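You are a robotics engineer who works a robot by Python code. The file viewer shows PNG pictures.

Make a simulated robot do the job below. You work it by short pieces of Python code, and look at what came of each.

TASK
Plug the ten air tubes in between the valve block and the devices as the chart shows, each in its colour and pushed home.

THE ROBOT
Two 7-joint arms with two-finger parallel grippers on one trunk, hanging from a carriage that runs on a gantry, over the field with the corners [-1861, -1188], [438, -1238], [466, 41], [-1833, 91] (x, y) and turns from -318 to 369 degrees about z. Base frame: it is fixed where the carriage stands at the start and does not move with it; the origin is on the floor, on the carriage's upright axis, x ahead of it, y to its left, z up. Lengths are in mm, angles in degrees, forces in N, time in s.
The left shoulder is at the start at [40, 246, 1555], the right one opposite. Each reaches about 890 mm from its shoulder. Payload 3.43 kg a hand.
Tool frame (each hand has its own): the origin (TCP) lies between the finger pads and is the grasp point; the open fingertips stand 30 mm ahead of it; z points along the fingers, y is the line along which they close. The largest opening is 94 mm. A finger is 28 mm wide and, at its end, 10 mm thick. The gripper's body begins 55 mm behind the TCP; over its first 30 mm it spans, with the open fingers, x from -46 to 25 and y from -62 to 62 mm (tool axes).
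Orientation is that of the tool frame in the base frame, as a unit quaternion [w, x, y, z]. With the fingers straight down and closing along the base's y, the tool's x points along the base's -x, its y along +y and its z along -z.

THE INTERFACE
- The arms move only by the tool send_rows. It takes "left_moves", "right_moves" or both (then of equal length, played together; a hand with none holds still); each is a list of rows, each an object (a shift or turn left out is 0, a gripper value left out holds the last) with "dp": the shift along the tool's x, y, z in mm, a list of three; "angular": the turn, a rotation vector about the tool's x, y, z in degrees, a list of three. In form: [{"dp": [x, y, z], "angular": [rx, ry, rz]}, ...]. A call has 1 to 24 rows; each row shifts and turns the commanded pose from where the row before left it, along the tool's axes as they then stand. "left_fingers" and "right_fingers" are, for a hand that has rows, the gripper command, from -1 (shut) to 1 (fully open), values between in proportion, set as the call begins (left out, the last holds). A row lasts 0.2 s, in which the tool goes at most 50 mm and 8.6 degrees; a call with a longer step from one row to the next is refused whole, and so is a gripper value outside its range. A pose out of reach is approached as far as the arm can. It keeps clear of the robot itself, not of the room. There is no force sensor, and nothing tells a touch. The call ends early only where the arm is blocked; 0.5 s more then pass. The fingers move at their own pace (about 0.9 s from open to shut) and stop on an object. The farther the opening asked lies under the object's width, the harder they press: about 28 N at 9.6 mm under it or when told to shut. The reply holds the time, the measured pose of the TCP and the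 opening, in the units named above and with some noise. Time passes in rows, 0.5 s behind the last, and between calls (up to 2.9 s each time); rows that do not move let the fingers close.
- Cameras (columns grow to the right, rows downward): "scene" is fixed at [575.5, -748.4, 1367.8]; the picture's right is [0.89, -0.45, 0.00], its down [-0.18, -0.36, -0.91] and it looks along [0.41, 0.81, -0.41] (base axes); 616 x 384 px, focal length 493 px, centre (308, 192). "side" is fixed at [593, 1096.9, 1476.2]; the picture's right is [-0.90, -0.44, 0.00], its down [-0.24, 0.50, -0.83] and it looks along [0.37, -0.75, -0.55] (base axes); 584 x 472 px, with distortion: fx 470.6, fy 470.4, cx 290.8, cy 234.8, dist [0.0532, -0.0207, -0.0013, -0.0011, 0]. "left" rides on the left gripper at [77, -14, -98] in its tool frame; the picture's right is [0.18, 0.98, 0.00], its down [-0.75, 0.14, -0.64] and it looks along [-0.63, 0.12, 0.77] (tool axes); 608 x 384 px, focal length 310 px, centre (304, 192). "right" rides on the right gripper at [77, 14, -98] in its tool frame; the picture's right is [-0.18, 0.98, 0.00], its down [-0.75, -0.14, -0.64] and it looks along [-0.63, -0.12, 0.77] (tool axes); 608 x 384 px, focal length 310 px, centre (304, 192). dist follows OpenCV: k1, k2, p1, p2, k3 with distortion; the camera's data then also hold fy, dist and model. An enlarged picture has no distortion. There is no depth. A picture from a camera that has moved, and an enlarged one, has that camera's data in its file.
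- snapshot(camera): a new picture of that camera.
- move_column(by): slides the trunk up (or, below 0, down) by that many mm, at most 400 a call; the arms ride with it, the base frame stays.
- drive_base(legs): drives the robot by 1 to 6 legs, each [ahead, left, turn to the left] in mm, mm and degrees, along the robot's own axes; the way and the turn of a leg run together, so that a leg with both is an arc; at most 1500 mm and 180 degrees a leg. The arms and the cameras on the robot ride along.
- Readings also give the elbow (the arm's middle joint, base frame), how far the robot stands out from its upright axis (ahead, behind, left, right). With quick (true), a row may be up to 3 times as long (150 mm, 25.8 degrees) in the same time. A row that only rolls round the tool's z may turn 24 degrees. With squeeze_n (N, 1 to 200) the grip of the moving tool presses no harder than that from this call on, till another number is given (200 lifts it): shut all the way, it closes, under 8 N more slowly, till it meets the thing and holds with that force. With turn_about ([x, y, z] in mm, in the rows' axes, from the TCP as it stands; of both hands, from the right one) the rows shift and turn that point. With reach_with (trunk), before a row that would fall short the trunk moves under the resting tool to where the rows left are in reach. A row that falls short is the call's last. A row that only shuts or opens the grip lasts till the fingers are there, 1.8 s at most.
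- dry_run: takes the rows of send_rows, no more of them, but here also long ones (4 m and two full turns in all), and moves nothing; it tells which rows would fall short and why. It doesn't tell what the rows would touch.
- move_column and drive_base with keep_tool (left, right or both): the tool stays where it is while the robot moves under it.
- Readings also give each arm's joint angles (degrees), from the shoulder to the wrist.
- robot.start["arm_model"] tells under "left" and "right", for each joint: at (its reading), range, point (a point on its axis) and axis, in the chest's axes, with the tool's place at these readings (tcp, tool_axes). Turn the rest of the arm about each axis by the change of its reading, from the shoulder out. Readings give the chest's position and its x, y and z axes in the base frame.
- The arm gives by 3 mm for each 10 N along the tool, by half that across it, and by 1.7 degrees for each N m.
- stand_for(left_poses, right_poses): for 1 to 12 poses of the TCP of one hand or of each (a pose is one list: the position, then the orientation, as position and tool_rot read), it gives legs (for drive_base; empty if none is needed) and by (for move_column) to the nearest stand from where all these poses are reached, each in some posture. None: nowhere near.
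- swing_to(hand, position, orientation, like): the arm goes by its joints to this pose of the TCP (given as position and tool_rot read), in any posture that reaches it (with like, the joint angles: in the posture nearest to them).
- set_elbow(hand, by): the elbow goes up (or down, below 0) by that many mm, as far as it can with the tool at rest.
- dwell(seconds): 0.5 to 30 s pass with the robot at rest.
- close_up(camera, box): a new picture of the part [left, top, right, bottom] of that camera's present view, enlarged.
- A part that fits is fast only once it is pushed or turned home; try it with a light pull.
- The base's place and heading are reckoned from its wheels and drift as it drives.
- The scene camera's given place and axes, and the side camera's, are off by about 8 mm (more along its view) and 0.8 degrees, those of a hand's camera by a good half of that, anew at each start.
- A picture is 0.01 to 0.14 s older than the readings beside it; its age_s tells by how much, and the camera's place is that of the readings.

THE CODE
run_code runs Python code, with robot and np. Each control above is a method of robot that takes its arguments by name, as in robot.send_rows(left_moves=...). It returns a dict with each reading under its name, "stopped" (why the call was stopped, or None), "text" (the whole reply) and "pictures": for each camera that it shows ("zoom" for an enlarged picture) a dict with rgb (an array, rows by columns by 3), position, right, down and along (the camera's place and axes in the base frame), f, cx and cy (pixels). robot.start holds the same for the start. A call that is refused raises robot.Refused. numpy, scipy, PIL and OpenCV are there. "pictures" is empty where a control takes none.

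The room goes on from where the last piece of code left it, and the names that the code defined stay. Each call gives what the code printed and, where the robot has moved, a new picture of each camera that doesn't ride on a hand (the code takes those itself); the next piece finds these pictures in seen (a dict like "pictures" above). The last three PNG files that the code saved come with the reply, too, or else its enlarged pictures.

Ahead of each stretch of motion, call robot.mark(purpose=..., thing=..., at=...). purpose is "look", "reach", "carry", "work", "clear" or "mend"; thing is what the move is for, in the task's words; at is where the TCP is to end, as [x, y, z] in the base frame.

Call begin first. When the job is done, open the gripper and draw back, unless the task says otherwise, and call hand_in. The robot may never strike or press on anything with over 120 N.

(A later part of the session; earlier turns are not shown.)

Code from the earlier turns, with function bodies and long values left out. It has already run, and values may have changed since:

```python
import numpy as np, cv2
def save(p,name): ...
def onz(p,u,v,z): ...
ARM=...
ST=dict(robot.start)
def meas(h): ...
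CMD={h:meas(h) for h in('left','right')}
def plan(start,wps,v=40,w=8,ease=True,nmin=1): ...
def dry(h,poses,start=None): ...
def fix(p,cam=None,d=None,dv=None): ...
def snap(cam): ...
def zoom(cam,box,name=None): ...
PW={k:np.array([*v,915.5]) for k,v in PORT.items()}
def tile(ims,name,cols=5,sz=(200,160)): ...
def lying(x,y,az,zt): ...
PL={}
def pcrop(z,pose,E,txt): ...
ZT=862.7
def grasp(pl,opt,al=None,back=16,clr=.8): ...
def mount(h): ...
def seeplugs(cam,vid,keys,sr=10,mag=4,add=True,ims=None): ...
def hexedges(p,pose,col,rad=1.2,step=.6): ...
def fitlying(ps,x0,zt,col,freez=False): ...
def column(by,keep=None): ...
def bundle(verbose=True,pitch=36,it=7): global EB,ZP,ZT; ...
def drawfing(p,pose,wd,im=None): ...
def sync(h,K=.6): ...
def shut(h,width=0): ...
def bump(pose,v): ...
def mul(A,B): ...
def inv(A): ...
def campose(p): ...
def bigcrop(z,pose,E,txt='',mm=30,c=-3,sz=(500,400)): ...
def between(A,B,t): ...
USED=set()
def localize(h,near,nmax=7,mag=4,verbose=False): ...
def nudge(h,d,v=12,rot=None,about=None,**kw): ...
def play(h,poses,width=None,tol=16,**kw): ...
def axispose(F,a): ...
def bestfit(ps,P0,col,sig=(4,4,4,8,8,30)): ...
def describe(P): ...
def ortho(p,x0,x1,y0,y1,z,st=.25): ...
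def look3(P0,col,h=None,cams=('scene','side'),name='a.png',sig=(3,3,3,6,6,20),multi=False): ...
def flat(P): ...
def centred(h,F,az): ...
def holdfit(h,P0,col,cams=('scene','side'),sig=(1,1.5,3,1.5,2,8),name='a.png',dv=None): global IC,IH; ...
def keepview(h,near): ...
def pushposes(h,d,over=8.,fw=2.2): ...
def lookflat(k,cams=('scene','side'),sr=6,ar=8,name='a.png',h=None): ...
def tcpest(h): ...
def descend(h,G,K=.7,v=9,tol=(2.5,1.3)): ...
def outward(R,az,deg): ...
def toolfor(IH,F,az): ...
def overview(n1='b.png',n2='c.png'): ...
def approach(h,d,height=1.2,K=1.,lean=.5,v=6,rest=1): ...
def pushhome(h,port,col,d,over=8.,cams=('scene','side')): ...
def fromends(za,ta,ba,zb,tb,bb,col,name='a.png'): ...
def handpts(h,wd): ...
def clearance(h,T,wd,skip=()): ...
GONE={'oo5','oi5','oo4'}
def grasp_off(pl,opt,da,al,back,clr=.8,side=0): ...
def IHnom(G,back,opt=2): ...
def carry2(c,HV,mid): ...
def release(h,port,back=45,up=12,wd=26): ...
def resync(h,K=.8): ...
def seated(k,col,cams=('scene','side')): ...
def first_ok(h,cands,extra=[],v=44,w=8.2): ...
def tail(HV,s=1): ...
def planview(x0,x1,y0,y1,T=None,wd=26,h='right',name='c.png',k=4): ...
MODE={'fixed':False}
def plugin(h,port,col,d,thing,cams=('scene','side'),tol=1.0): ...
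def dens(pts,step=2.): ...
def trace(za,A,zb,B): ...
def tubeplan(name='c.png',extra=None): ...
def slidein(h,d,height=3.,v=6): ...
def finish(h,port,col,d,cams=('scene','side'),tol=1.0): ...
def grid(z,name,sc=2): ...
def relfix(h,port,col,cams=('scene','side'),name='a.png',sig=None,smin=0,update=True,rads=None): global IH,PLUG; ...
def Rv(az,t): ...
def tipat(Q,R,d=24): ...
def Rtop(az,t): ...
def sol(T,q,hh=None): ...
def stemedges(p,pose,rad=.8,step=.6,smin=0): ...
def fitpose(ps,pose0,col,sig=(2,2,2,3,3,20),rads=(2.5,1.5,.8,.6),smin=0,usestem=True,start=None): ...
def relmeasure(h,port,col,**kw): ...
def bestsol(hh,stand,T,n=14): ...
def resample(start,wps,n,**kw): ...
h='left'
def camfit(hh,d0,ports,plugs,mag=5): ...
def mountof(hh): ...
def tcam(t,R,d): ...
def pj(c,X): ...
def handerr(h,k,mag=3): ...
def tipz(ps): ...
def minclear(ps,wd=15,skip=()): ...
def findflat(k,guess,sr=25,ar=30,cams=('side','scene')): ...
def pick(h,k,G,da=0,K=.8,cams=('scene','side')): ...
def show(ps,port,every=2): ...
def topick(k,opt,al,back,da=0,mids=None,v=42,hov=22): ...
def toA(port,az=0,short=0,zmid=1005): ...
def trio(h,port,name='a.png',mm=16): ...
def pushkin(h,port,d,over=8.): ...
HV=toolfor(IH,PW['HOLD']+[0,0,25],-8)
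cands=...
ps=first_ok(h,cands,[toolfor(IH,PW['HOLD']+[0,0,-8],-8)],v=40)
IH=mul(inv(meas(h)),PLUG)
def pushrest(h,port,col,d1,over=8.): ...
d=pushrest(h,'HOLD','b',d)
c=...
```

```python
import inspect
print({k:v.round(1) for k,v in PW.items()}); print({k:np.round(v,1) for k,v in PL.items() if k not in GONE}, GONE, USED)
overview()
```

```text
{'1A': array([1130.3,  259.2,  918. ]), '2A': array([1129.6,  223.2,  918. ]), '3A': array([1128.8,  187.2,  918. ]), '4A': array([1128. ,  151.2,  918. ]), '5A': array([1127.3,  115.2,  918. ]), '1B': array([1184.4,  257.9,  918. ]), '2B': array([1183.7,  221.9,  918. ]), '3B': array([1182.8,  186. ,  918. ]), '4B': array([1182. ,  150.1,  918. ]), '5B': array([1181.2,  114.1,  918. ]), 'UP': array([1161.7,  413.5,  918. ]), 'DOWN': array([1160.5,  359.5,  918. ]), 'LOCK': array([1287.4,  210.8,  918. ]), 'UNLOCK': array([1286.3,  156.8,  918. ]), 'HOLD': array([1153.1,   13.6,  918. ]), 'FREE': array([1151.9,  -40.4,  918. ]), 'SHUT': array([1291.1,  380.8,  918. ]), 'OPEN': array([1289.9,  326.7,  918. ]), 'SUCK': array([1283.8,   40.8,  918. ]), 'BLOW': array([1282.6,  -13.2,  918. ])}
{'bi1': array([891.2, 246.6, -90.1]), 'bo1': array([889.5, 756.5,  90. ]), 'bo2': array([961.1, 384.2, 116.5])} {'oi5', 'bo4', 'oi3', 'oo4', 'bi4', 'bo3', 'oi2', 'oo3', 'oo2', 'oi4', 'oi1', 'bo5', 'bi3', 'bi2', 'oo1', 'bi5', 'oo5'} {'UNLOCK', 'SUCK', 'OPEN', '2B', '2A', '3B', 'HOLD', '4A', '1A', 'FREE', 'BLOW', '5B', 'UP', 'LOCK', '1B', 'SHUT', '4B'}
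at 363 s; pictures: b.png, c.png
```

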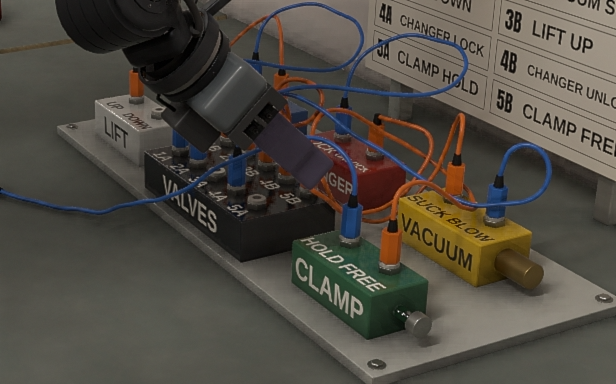

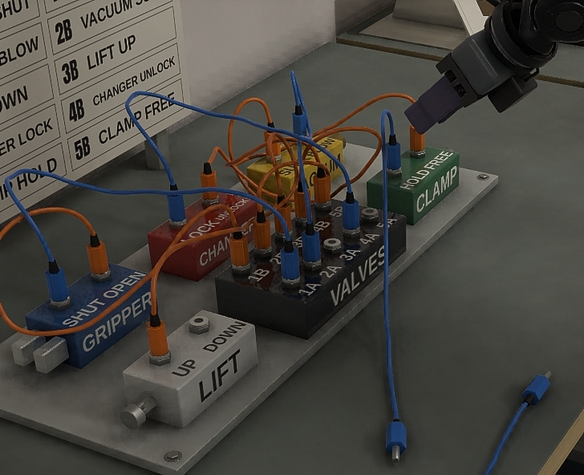

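```python
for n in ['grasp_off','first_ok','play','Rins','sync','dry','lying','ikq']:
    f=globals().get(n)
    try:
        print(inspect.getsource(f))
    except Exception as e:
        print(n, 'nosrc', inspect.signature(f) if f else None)
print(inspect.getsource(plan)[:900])
print(CMD[h][0],meas(h)[0],ST['left_joint angles'],ST['chest position'])
print(ARM['left']['rng'])
lookflat('bo2')
```

```text
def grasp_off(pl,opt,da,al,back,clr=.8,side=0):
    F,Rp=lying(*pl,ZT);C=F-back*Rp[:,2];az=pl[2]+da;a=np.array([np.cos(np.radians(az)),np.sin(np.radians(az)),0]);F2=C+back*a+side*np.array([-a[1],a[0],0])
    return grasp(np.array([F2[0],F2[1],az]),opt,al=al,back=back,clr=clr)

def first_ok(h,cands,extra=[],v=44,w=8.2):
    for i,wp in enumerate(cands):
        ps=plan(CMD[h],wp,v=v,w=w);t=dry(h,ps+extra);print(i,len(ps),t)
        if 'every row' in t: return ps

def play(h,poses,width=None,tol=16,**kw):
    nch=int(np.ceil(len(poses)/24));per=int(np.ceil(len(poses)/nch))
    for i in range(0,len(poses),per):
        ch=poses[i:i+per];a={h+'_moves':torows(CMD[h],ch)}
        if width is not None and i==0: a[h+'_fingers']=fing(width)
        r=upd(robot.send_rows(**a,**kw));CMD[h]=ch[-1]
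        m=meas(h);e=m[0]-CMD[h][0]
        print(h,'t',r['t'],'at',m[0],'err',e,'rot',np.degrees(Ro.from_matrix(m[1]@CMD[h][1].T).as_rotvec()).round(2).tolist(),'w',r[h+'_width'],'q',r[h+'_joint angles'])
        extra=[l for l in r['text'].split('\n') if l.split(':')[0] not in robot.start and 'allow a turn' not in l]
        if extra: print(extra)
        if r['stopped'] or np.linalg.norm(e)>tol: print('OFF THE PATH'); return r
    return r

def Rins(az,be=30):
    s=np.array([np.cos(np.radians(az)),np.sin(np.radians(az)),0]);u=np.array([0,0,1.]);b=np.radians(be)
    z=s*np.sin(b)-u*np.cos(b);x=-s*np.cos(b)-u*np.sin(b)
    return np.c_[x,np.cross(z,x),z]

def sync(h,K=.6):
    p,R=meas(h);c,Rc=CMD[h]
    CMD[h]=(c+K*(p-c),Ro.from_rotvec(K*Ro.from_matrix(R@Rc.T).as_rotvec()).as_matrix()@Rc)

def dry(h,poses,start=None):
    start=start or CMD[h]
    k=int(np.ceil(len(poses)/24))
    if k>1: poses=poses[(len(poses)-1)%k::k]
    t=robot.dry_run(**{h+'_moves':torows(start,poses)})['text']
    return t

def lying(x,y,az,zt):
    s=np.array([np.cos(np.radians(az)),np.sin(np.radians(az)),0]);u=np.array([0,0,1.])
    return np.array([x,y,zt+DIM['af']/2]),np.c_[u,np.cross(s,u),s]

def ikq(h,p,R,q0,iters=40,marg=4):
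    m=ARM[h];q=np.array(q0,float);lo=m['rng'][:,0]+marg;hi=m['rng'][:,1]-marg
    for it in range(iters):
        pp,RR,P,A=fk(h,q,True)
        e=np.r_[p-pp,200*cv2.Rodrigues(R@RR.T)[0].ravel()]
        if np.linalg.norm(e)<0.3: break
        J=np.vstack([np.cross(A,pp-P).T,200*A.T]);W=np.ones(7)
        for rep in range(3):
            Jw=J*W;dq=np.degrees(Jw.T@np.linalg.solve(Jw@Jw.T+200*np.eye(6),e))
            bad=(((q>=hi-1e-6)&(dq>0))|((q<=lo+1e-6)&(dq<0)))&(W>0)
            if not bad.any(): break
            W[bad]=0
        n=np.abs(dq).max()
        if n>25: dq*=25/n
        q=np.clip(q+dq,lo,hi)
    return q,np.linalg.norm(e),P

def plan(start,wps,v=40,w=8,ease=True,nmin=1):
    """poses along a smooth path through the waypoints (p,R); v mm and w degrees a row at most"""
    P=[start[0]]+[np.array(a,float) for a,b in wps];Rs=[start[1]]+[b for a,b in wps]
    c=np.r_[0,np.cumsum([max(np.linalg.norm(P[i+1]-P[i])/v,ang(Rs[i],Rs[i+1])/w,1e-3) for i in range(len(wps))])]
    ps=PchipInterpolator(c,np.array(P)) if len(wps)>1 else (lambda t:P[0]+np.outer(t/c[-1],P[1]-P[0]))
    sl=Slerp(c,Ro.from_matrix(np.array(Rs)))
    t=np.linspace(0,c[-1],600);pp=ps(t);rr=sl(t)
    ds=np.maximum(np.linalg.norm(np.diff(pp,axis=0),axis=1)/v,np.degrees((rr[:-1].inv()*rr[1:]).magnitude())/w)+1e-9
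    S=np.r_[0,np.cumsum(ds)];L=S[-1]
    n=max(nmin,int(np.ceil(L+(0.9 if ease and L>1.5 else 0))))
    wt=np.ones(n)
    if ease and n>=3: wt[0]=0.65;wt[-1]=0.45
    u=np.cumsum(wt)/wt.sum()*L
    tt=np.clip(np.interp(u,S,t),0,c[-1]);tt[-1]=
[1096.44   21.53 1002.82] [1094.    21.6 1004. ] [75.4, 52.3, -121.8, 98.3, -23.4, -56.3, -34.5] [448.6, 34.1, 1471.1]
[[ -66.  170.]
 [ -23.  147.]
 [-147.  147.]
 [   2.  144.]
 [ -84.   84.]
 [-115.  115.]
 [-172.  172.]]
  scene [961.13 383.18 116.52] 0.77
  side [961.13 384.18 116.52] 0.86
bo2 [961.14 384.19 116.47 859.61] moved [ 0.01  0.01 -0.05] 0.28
at 363 s; pictures: a.png
```

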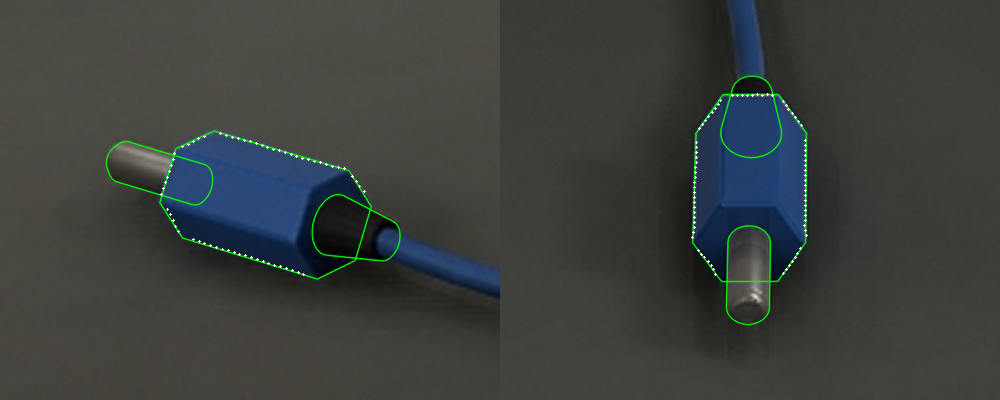

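```python
for opt in (1,2):
    G=grasp_off(PL['bo2'],opt,0,50,17);print(opt,G[0],'\n',G[1].round(2), clearance(h,G,26,skip=('bo2',)))
print(Rtop(0,45).round(2),Rv(0,45).round(2),CMD[h][1].round(2))
print(IH)
```

```text
1 [974.95 356.46 890.52] 
 [[-0.29  0.9  -0.34]
 [ 0.58  0.45  0.69]
 [ 0.77 -0.   -0.64]] tip- 85 bi1; finger- 19 table; tip+ 87 plate; finger+ 19 table; body 47 table; box 31 table; wrist 49 valve; camera 146 table
2 [974.95 356.46 890.52] 
 [[ 0.29 -0.9  -0.34]
 [-0.58 -0.45  0.69]
 [-0.77  0.   -0.64]] tip- 87 plate; finger- 19 table; tip+ 85 bi1; finger+ 19 table; body 47 table; box 85 table; wrist 49 valve; camera 13 table
[[ 0.71  0.    0.71]
 [ 0.   -1.    0.  ]
 [ 0.71  0.   -0.71]] [[-0.71 -0.    0.71]
 [ 0.    1.    0.  ]
 [-0.71  0.   -0.71]] [[ 0.69 -0.14  0.71]
 [-0.1  -0.99 -0.1 ]
 [ 0.72 -0.01 -0.7 ]]
(array([-3.7 ,  0.19, 37.99]), array([[-0.7 ,  0.  , -0.71],
       [-0.02, -1.  ,  0.01],
       [-0.71,  0.02,  0.7 ]]))
at 363 s; pictures: none, as the robot has not moved
```

```python
resync(h)
c=CMD[h]
def IHn(G,k,da=0):
    F,Rp=lying(*PL[k],ZT);return mul(inv(G),(F,Rp))
for al,da in((50,0),(45,0),(50,-8),(42,-8)):
    G=grasp_off(PL['bo2'],1,da,al,17);H=(G[0]+[0,0,20],G[1])
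    print('== al',al,da,clearance(h,G,26,skip=('bo2',)))
    cands=[[(np.array([1035,75,1035.]),Rtop(20,35)),(np.array([985,240,1000.]),Rtop(85,35)),H],
           [(np.array([1030,85,1040.]),Rtop(42,19)),(np.array([985,270,985.]),Rtop(100,37)),H],
           [(np.array([1030,85,1040.]),Rtop(35,40)),(np.array([985,270,985.]),Rtop(100,45)),H]]
    for wp in cands:
        ps=plan(c,wp,v=44,w=8.2);print(len(ps),dry(h,ps+[G])[:330])
```

```text
== al 50 0 tip- 85 bi1; finger- 19 table; tip+ 87 plate; finger+ 19 table; body 47 table; box 31 table; wrist 49 valve; camera 146 table
17 every row is in reach
18 every row is in reach
17 every row is in reach
== al 45 0 tip- 85 bi1; finger- 21 table; tip+ 88 plate; finger+ 21 table; body 53 table; box 38 table; wrist 58 valve; camera 150 table
17 every row is in reach
18 every row is in reach
17 every row is in reach
== al 50 -8 tip- 83 bi1; finger- 19 table; tip+ 89 plate; finger+ 19 table; body 47 table; box 31 table; wrist 61 valve; camera 146 table
17 every row is in reach
18 every row is in reach
17 every row is in reach
== al 42 -8 tip- 84 bi1; finger- 22 table; tip+ 90 plate; finger+ 22 table; body 57 table; box 43 table; wrist 73 valve; camera 152 table
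17 every row is in reach
18 every row is in reach
17 every row is in reach
at 363 s; pictures: scene, side
```

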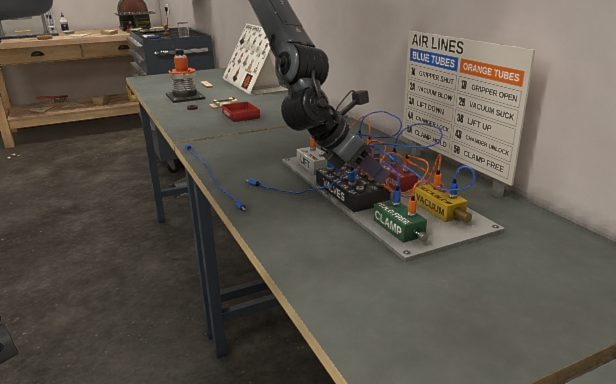

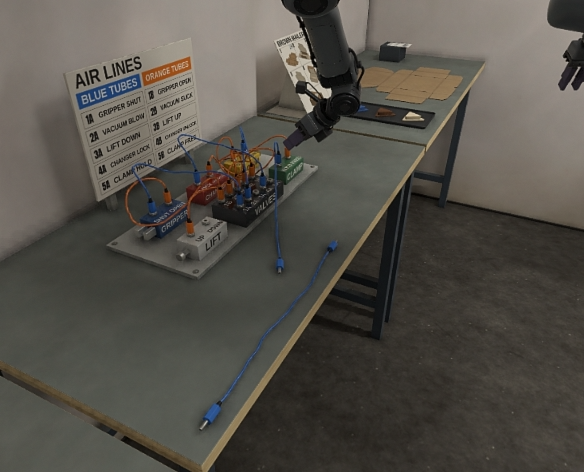

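```python
G=grasp_off(PL['bo2'],1,0,50,17);H=(G[0]+[0,0,20],G[1]);c=CMD[h]
IHnom=IHn(G,'bo2')
ps1=plan(c,[(np.array([1035,75,1030.]),Rtop(20,38)),(np.array([985,250,990.]),Rtop(90,42)),H],v=44,w=8.2)
print(len(ps1),minclear(ps1[1:],26,skip=('bo2',)))
W=toolfor(IHnom,[1100,125,1090],0);HV=toolfor(IHnom,PW['5A']+[0,0,25],0)
ps2=plan(G,[(G[0]+[12,-28,46],between(G,W,.2)),(np.array([1030,220,1060.]),between(G,W,.65)),W],v=40,w=8.2)
ps3=plan(W,[HV],v=30)
print(len(ps2),len(ps3))
print(dry(h,ps1[1::3]+[H,G]+ps2[1::2]+[W,HV,toolfor(IHnom,PW['5A']+[0,0,-8],0)]))
print(clearance(h,toolfor(IHnom,PW['5A'],0),15))
for p,R in ps1[::2]: print(p.round(),R[:,2].round(2))
```

```text
17 (39.0, 15, 'finger+ 39 table')
14 6
every row is in reach
tip- 9 valve; finger- 32 valve; tip+ 9 valve; finger+ 14 4A; body 64 4A; box 67 4A; wrist 119 4A; camera 93 table
[1082.   30. 1011.] [ 0.7  -0.04 -0.71]
[1047.   59. 1027.] [ 0.63  0.13 -0.76]
[1027.   91. 1029.] [ 0.55  0.29 -0.78]
[1013.  125. 1025.] [ 0.46  0.44 -0.77]
[1001.  163. 1017.] [ 0.32  0.56 -0.76]
[ 992.  205. 1005.] [ 0.17  0.64 -0.75]
[985. 252. 989.] [-0.01  0.67 -0.74]
[978. 310. 950.] [-0.2   0.7  -0.69]
[975. 356. 911.] [-0.34  0.69 -0.64]
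at 363 s; pictures: scene, side
```

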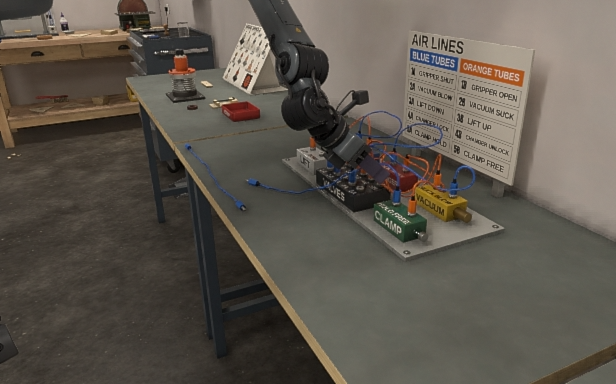

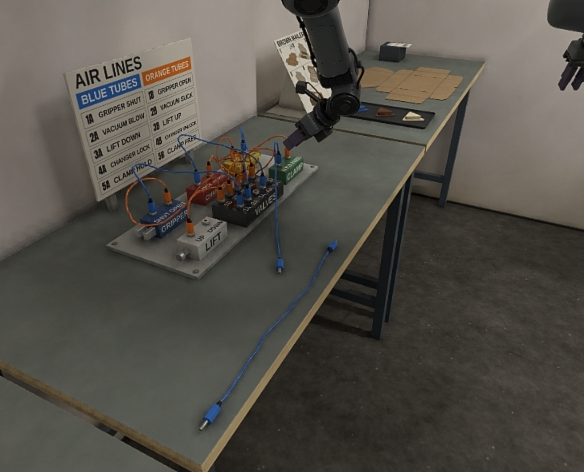

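```python
robot.mark(purpose='reach',thing='free plug of the blue tube in CLAMP HOLD',at=G[0].round(1).tolist())
play(h,ps1+[ps1[-1]],width=26)
print(tcpest(h)-CMD[h][0], handerr(h,'bo2')-CMD[h][0])
save(snap(h),'a.png')
```

```text
left t 367.0 at [976.  357.2 911.4] err [1.05 0.74 0.88] rot [-0.1, 0.11, -0.24] w 25.3 q [62.0, 41.5, -134.1, 54.1, -76.0, 9.2, 81.9]
[1.66 1.05 1.36] [ 1.73 -0.25  0.85]
at 367 s; pictures: scene, side, a.png
```

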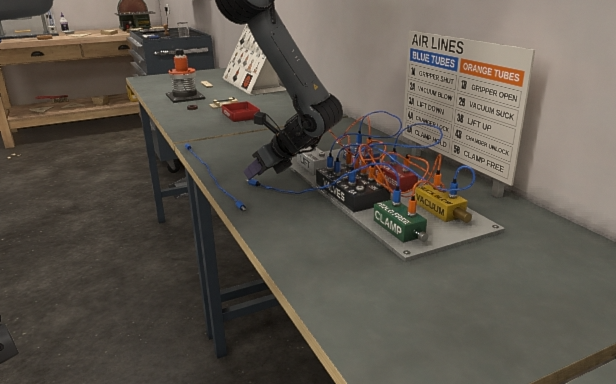

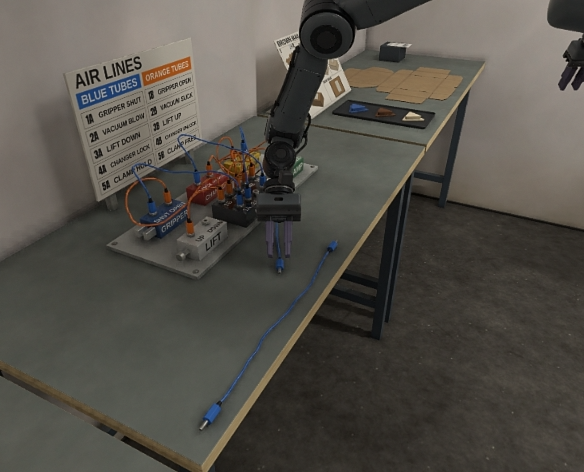

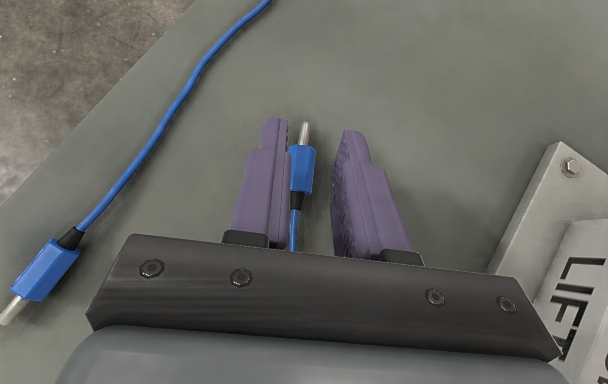

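```python
P=pick(h,'bo2',G,K=.7)
```

```text
left t 368.1 at [976.7 354.7 889.9] err [ 1.75 -1.76 -0.62] rot [-0.21, 0.12, -0.14] w 25.3 q [57.8, 37.7, -134.3, 46.9, -74.4, 11.7, 80.3]
  off: along -1.9 side -0.3 up -0.2
  by hand camera [ 0.64 -1.67 -0.71]
grip 368.9 14.6 [ 1.95 -0.06 -0.62]
front [962.14 384.51 866.63] h 6.9 az 115.9 pitch 0.8 roll -0.2
  hand view off by [ 0.96  0.   -0.09  0.   -0.75 -0.44]
  in tool [ 2.6  -0.8  39.27] [0.65 0.01 0.76] 40.82501453546481
at 369 s; pictures: scene, side, a.png
```

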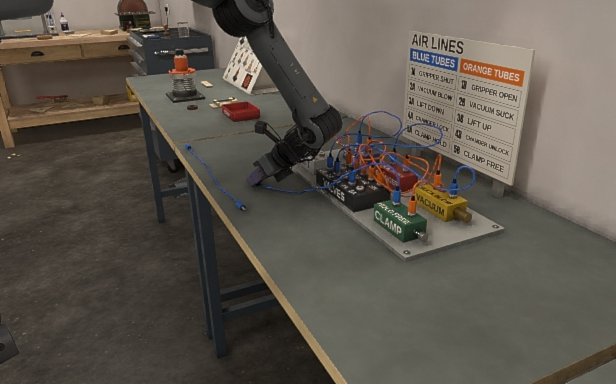

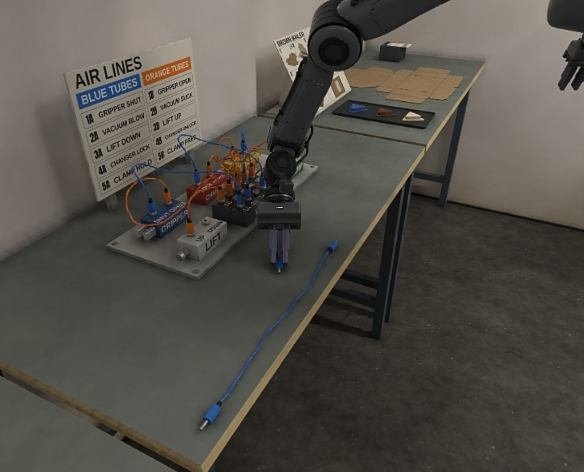

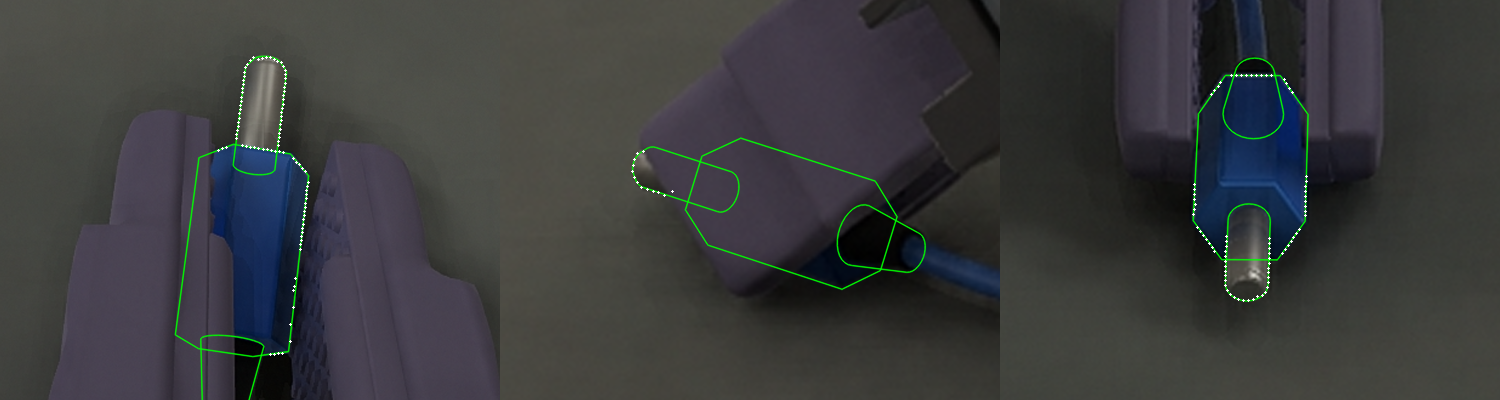

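```python
resync(h,.5);c=CMD[h]
W=toolfor(IH,[1122,128,1130],0);HV=toolfor(IH,PW['5A']+[0,0,25],0)
cands=[[(c[0]+[12,-28,46],between(c,W,.2)),(np.array([1035,240,1075.]),between(c,W,.62)),W]]
ps=first_ok(h,cands,[HV,toolfor(IH,PW['5A']+[0,0,-8],0)],v=40)
show(ps,'HOLD',1)
```

```text
0 14 every row is in reach
[956. 390. 874.] 381 | [961. 377. 887.] 364 | [968. 361. 901.] 346 | [976. 344. 920.] 328 | [987. 325. 942.] 310 | [999. 306. 967.] 293 | [1012.  285.  991.] 280 | [1026.  263. 1014.] 269 | [1041.  241. 1034.] 259 | [1058.  217. 1053.] 252 | [1075.  192. 1071.] 246 | [1094.  166. 1089.] 243 | [1113.  140. 1107.] 242 | [1122.  128. 1114.] 243 | (46.0, 0, 'finger- 46 table')
at 369 s; pictures: scene, side
```

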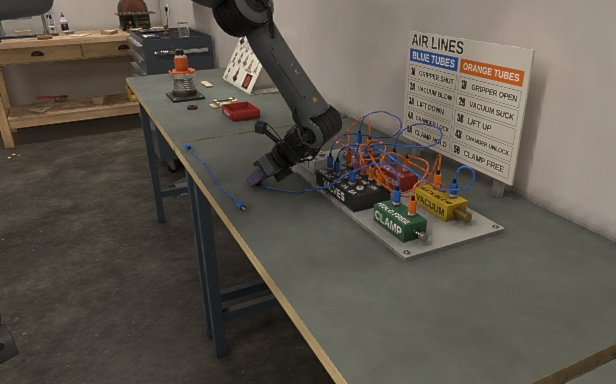

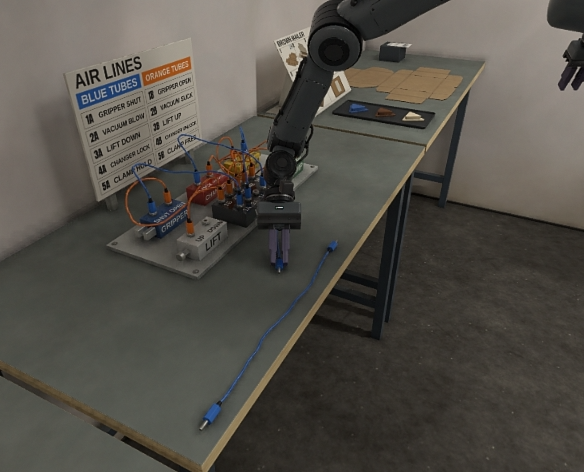

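```python
robot.mark(purpose='carry',thing='blue tube plug to valve port 5A',at=HV[0].round(1).tolist())
play(h,ps)
zoom('scene',[260,50,500,260],'b.png');zoom('side',[160,40,380,260],'c.png')
```

```text
left t 372.3 at [1097.3  127.5 1163.5] err [-0.99 -0.75  2.09] rot [-0.11, -0.03, 0.15] w 14.6 q [93.2, 77.0, -110.9, 119.6, -61.8, -47.6, 161.8]
at 372 s; pictures: scene, side, b.png, c.png
```

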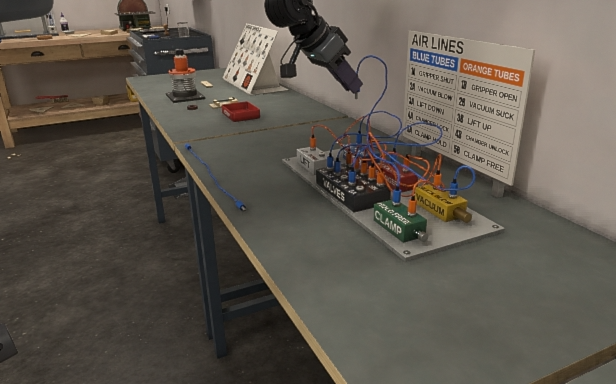

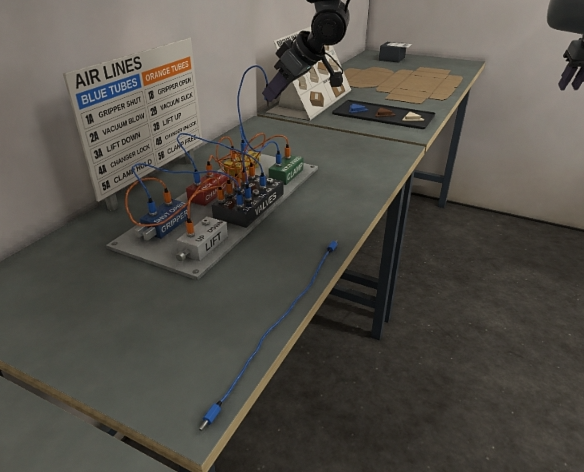

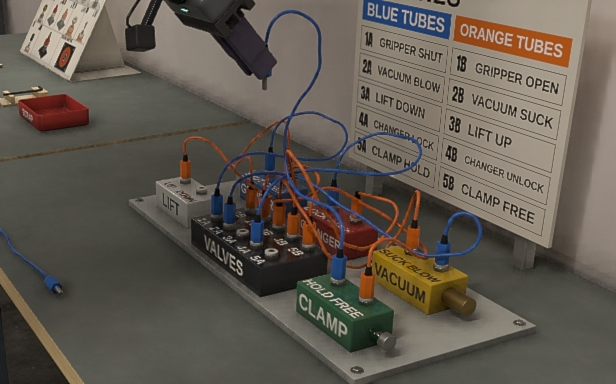

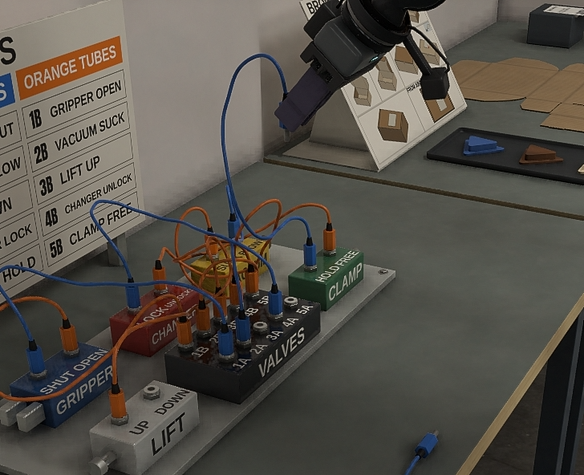

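```python
za=fix(zoom('scene',[320,50,440,210]));zb=fix(zoom('side',[200,55,320,175]));grid(za,'a.png');grid(zb,'b.png');print(za['rgb'].shape,zb['rgb'].shape)
```

```text
(384, 616, 3) (475, 584, 3)
at 372 s; pictures: a.png, b.png
```

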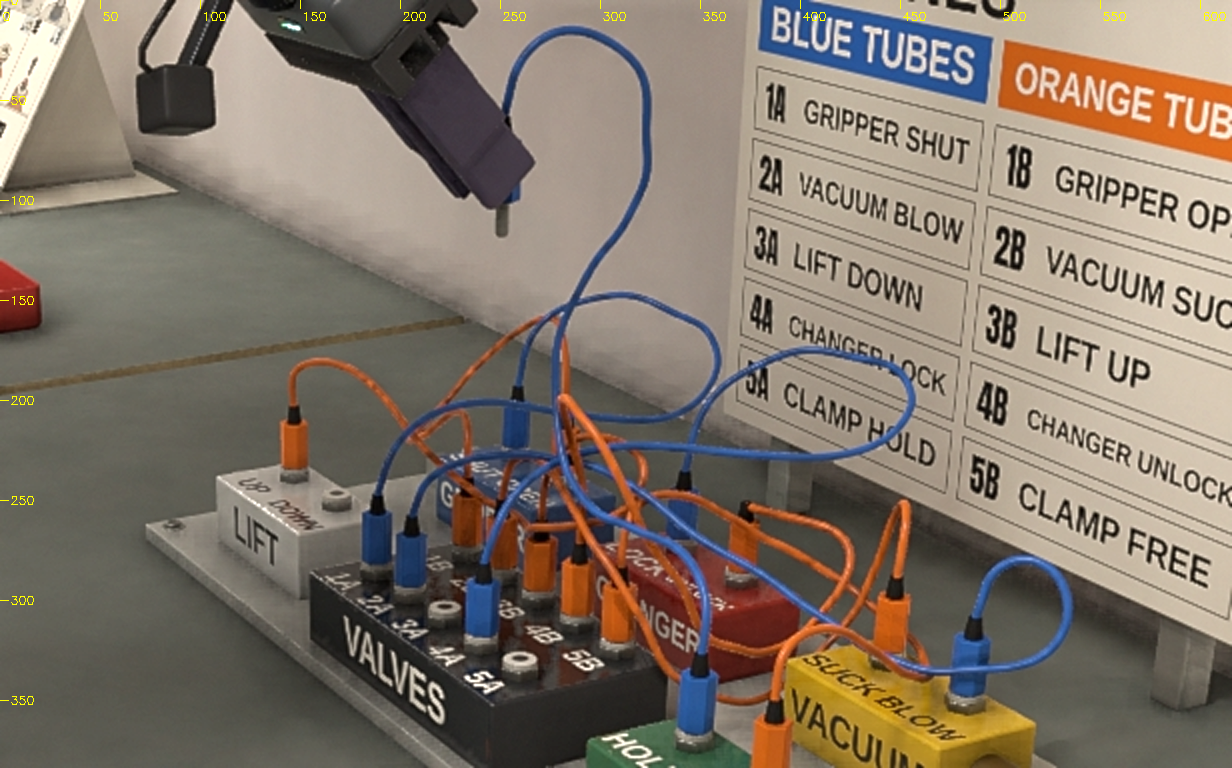

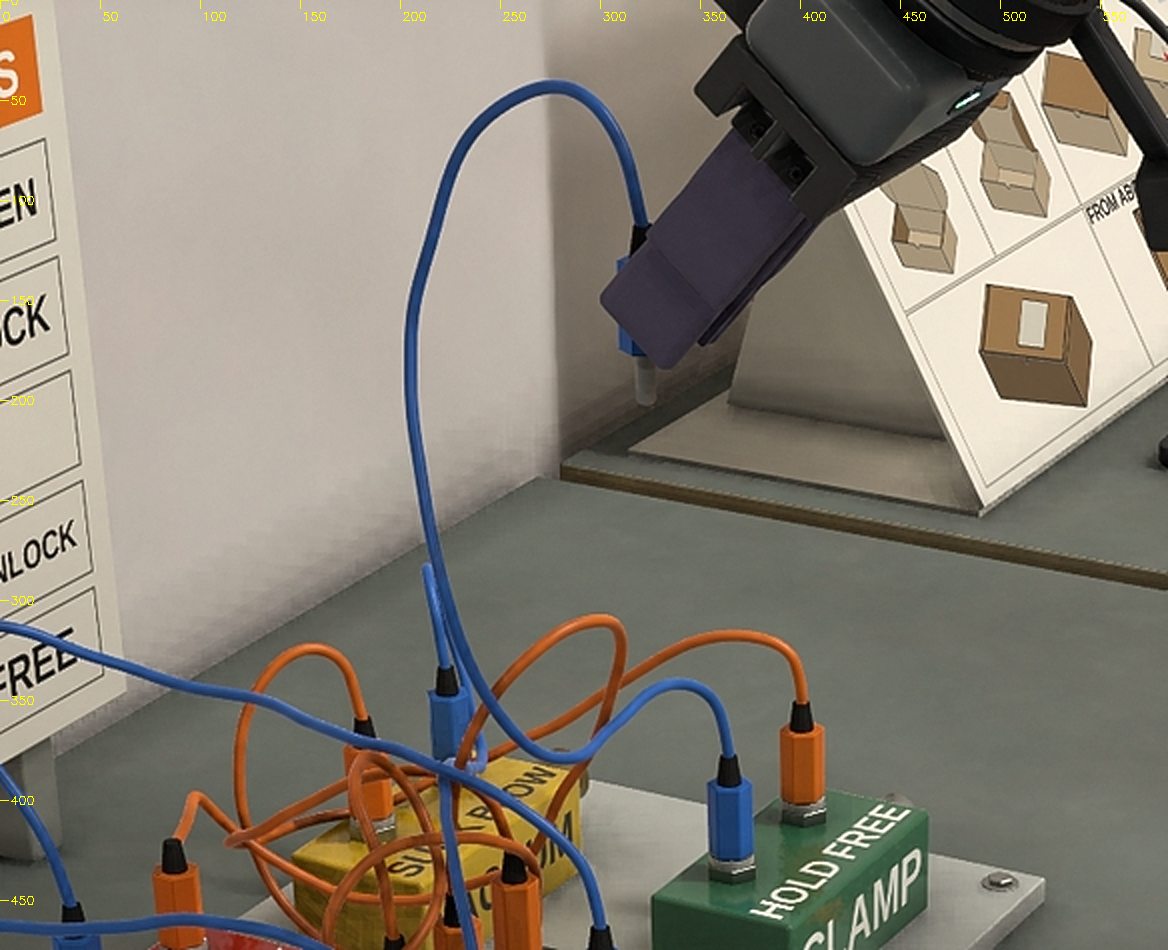

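```python
A=np.array([(506,118),(516,65),(545,36),(580,30),(625,52),(646,100),(644,190),(610,250),(575,298),(557,360),(557,440),(572,490),(605,515),(650,530),(690,562),(705,610),(701,650)])/2
B=np.array([(641,222),(622,150),(590,100),(550,86),(500,105),(455,160),(422,270),(411,370),(420,480),(448,600),(485,700),(530,748),(575,757),(610,730),(650,692),(690,684),(718,705),(728,752)])/2
X=trace(za,A,zb,B);print(len(X)*4);print(X[::5].round())
```

```text
440
[[1121.  128. 1170.]
 [1126.  128. 1189.]
 [1141.  124. 1201.]
 [1160.  120. 1200.]
 [1177.  119. 1190.]
 [1188.  122. 1173.]
 [1194.  125. 1155.]
 [1197.  129. 1135.]
 [1196.  136. 1117.]
 [1191.  145. 1100.]
 [1183.  153. 1083.]
 [1176.  158. 1065.]
 [1171.  158. 1046.]
 [1167.  153. 1027.]
 [1163.  143. 1010.]
 [1158.  128.  998.]
 [1157.  110.  991.]
 [1159.   90.  990.]
 [1160.   70.  992.]
 [1163.   51.  990.]
 [1161.   32.  985.]
 [1156.   17.  973.]]
at 372 s; pictures: none, as the robot has not moved
```

```python
resync(h,.6);c=CMD[h]
M=toolfor(IH,[1125,116,1005],0)
ps=first_ok(h,[[M]],[HV,toolfor(IH,PW['5A']+[0,0,-8],0)],v=30)
play(h,ps)
za=fix(zoom('scene',[320,100,470,215]));zb=fix(zoom('side',[195,105,315,205]));grid(za,'a.png');grid(zb,'b.png')
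```

```text
0 6 every row is in reach
left t 374.0 at [1101.6  115.  1033.3] err [ 0.31 -1.25 -3.11] rot [-0.11, -0.03, 0.15] w 14.6 q [78.8, 66.8, -119.4, 105.7, -32.4, -51.8, 150.1]
at 374 s; pictures: scene, side, a.png, b.png
```

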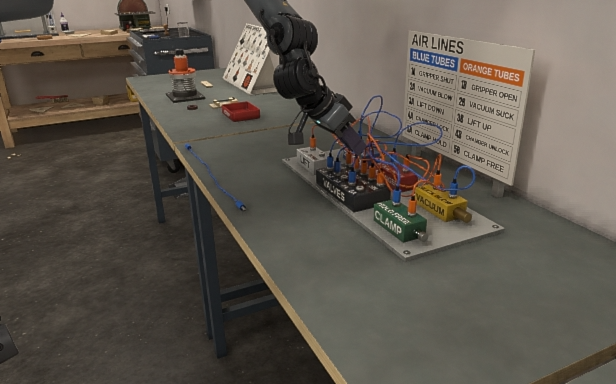

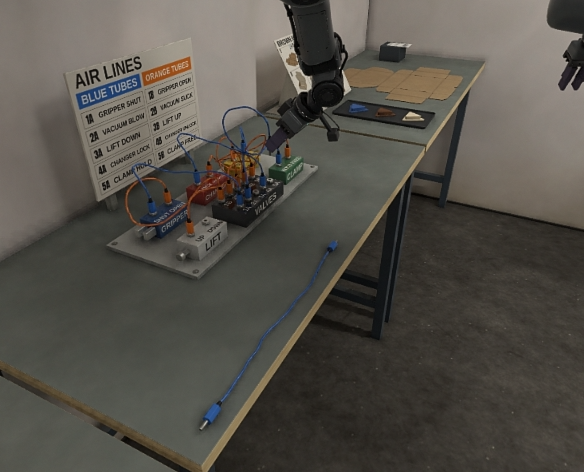

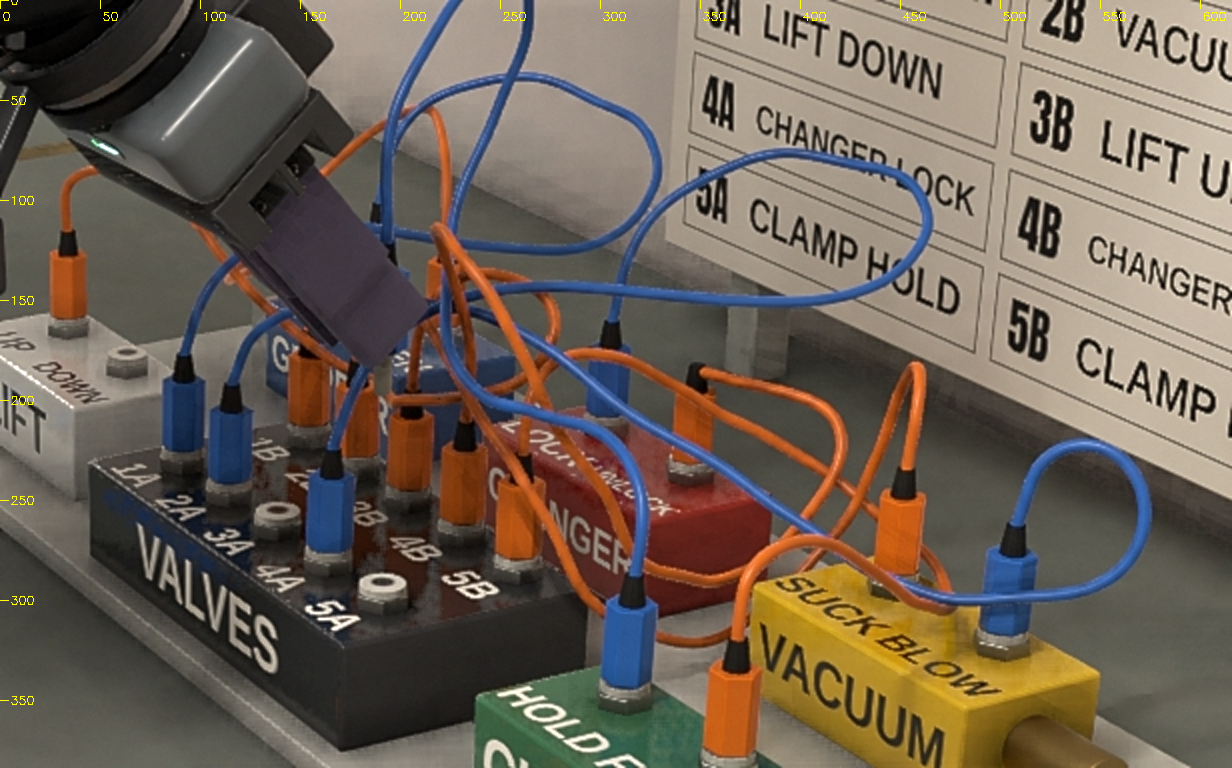

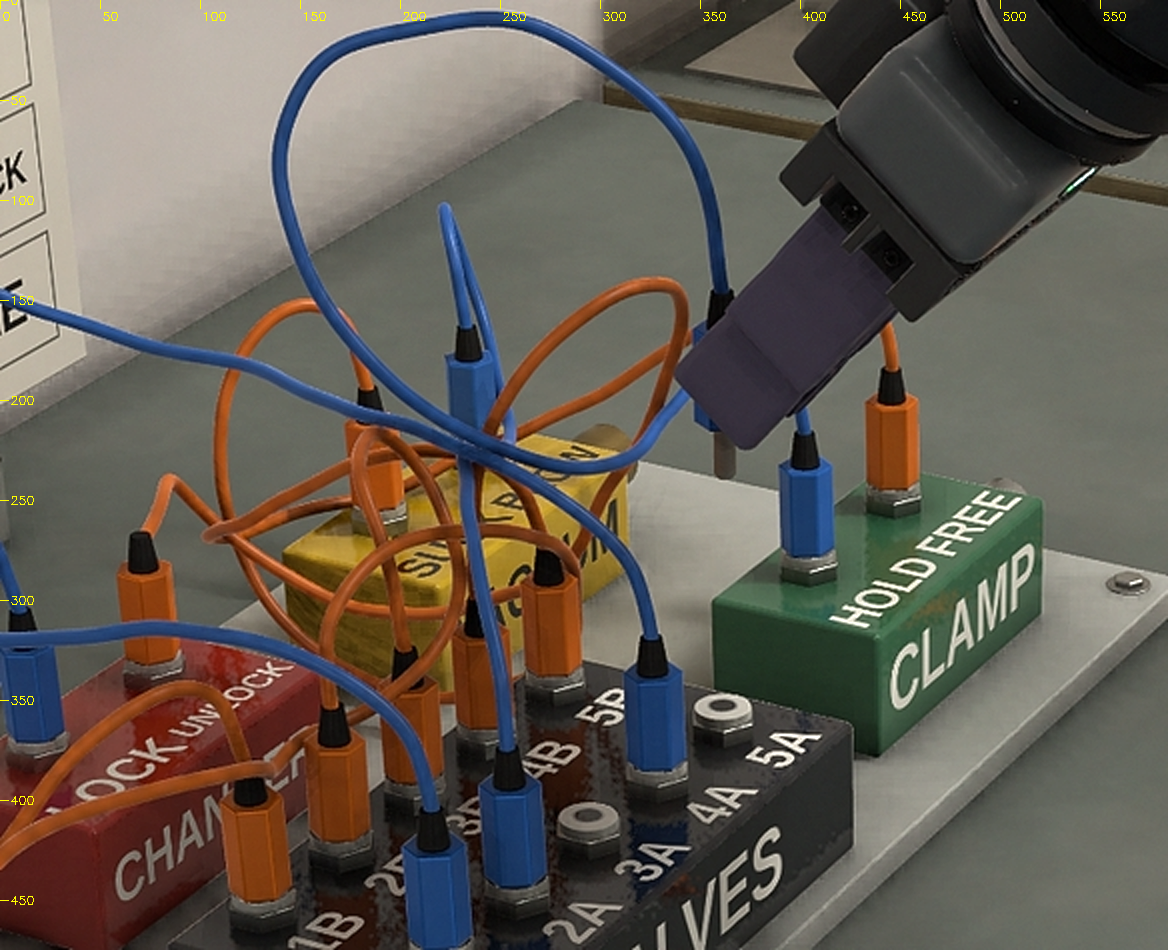

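```python
resync(h,.6)
ps=plan(CMD[h],[HV],v=22);play(h,ps+[ps[-1]])
MODE['nohand']=False
d=relmeasure(h,'5A','b');print(d)
```

```text
left t 375.3 at [1104.5  115.4  974.2] err [ 0.91 -0.06 -0.19] rot [-0.18, -0.03, -0.0] w 14.6 q [69.2, 61.9, -118.6, 96.7, -20.4, -50.7, 144.3]
  hand [2.1  1.05 6.82] fixed [0.14 1.08 7.84] all [0.25 0.84 7.6 ] shift [ 2.1  -0.16 -0.74 -0.07  0.22  0.26] [75, 41, 36] lean [0.65 0.3 ]
[0.25 0.84 7.6 ]
at 375 s; pictures: scene, side, a.png
```

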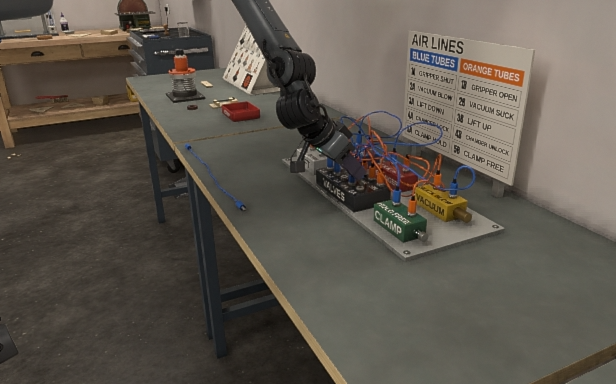

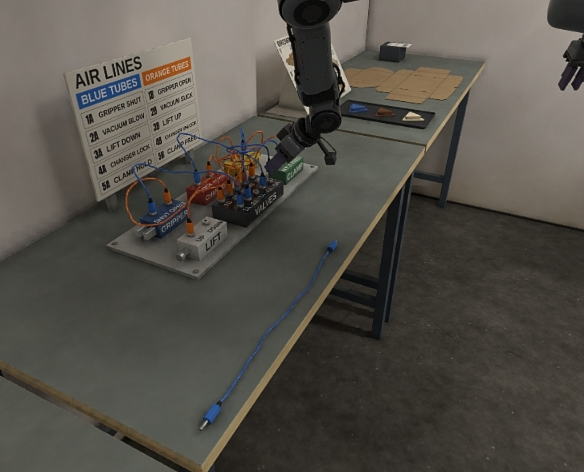

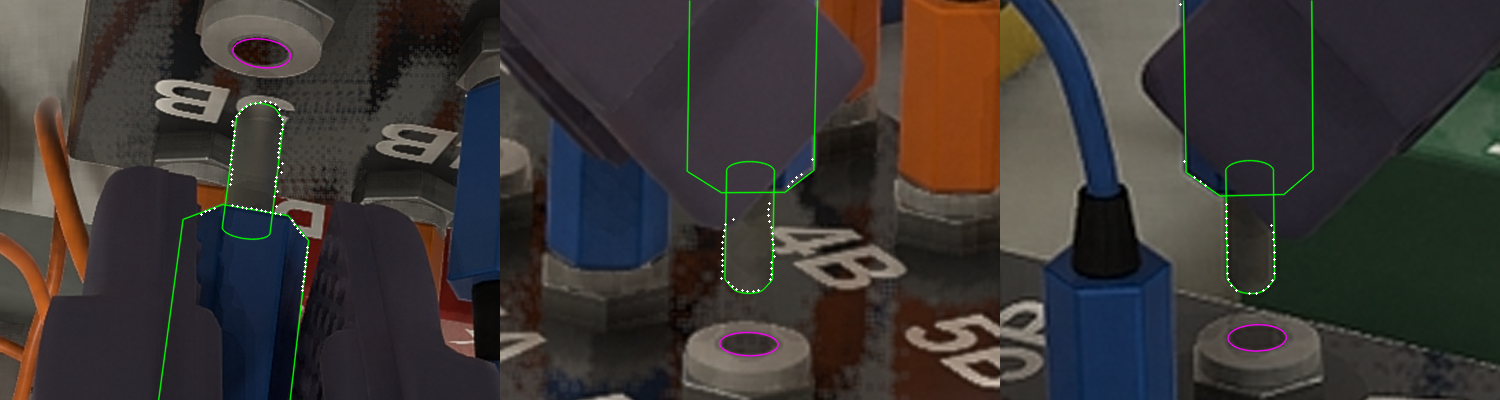

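```python
IH=mul(inv(meas(h)),PLUG)
d=plugin(h,'5A','b',d,'blue tube plug into valve port 5A',tol=1.2);print(d)
```

```text
left t 376.3 at [1103.1  116.   967. ] err [-0.58  1.04 -2.12] rot [-0.03, -0.47, -0.0] w 14.6 q [68.5, 61.3, -118.8, 95.9, -19.5, -50.6, 144.1]
  hand [-0.8   0.28  2.35] fixed [-0.6   1.01  1.86] all [-0.39  0.36  2.19] shift [-0.35  0.03  0.22  0.02  0.16  0.1 ] [81, 43, 35] lean [0.53 0.27]
left t 377.4 at [1103.4  115.3  961.1] err [-0.63  0.67  1.17] rot [-0.1, -0.25, -0.15] w 14.6 q [67.6, 60.4, -118.9, 94.6, -18.1, -50.2, 143.7]
  entered: asked 9.2 went 7.5
  ports ['3A'] dv [ 1.32  0.28 -0.42] rms 0.04
  hand [ 1.37  0.99 -6.18] all [-0.26  0.74 -5.52] shift [ 1.33 -0.27 -0.58 -0.07 -0.08  0.24] [36, 4, 12] lean [0.68 0.23]
left t 378.6 at [1105.4  114.7  949.4] err [1.37 0.07 7.95] rot [-0.07, -1.08, 0.11] w 14.6 q [65.9, 59.0, -119.2, 92.7, -15.5, -50.7, 143.1]
  ports ['3A'] dv [ 0.59  0.67 -0.18] rms 0.03
  hand [  0.58   0.17 -16.36] all [  0.62   0.19 -16.4 ] shift [-0.31  0.02 -0.03  0.02 -0.01 -0.16] [34, 8, 9] lean [1.29 0.15]
left t 379.3 at [1105.7  114.9  949.8] err [ 1.67  0.27 -1.85] rot [-0.2, -0.25, -0.19] w 14.6 q [66.0, 59.5, -118.7, 92.9, -16.3, -49.7, 142.8]
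  ports ['3A'] dv [ 1.62 -0.25 -0.56] rms 0.04
  hand [  0.59   0.43 -16.44] all [  0.41   0.39 -16.38] shift [-0.03 -0.1  -0.11 -0.06 -0.02 -0.24] [34, 7, 11] lean [0.52 0.18]
HOME 5A
[  0.41   0.39 -16.38]
at 379 s; pictures: scene, side, a.png
```

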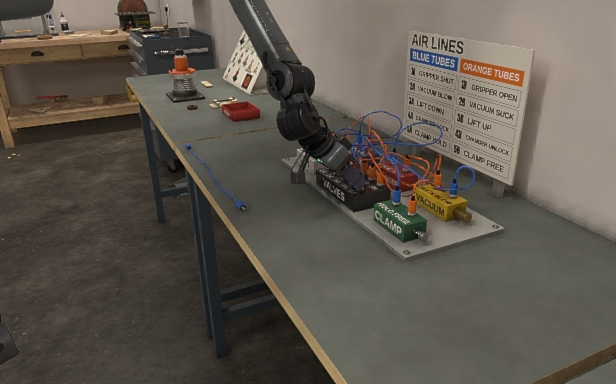

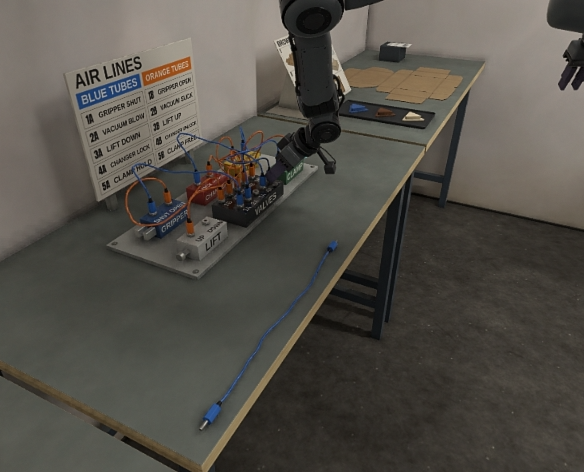

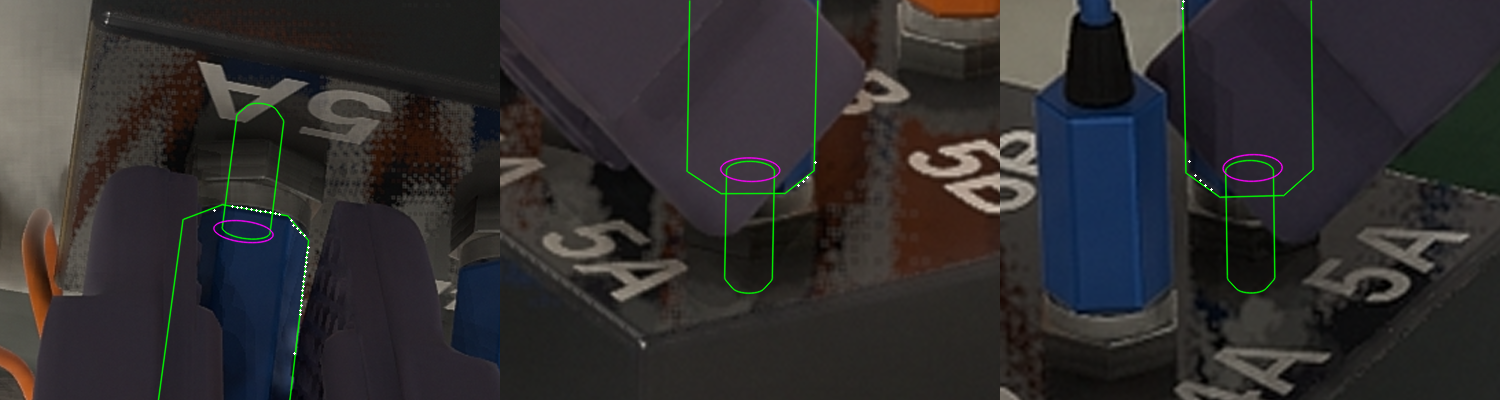

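```python
lookflat('bi1')
c=CMD[h]
G,ps=topick('bi1',2,45,19.5,mids=[lambda c,H:[(np.array([965,200,985.]),between(c,H,.6))],lambda c,H:[(np.array([950,220,1000.]),Rv(-70,25))]])
if ps:
    IHnom=IHn(G,'bi1');HV=toolfor(IHnom,PW['3A']+[0,0,25],0);mid=.5*(G[0]+HV[0])
    ps2=plan(G,[(G[0]+[0,3,48],between(G,HV,.06)),(np.array([mid[0]-8,mid[1],1005]),between(G,HV,.62)),(HV[0]+[-14,0,22],between(G,HV,.97)),HV],v=40,w=8.2)
    print(len(ps),len(ps2));print(dry(h,ps[1::2]+[G]+ps2[1::2]+[HV,toolfor(IHnom,PW['3A']+[0,0,-8],0)]))
    print(clearance(h,toolfor(IHnom,PW['3A'],0),15))
```

```text
scene [891.2  246.59 -90.07] 0.83
  side [891.2  246.59 -90.07] 0.83
bi1 [891.21 246.56 -90.05 859.61] moved [ 0.01 -0.03  0.03] 0.29
tip- 99 ; finger- 21 table; tip+ 99 ; finger+ 21 table; body 53 table; box 88 table; wrist 84 table; camera 25 table
0 14 every row is in reach
(70.0, 9, 'finger+ 70 table')
14 17
every row is in reach
tip- 10 valve; finger- 16 2A; tip+ 10 valve; finger+ 14 4A; body 66 4A; box 79 valve; wrist 120 4A; camera 117 2A
at 379 s; pictures: scene, side, a.png
```

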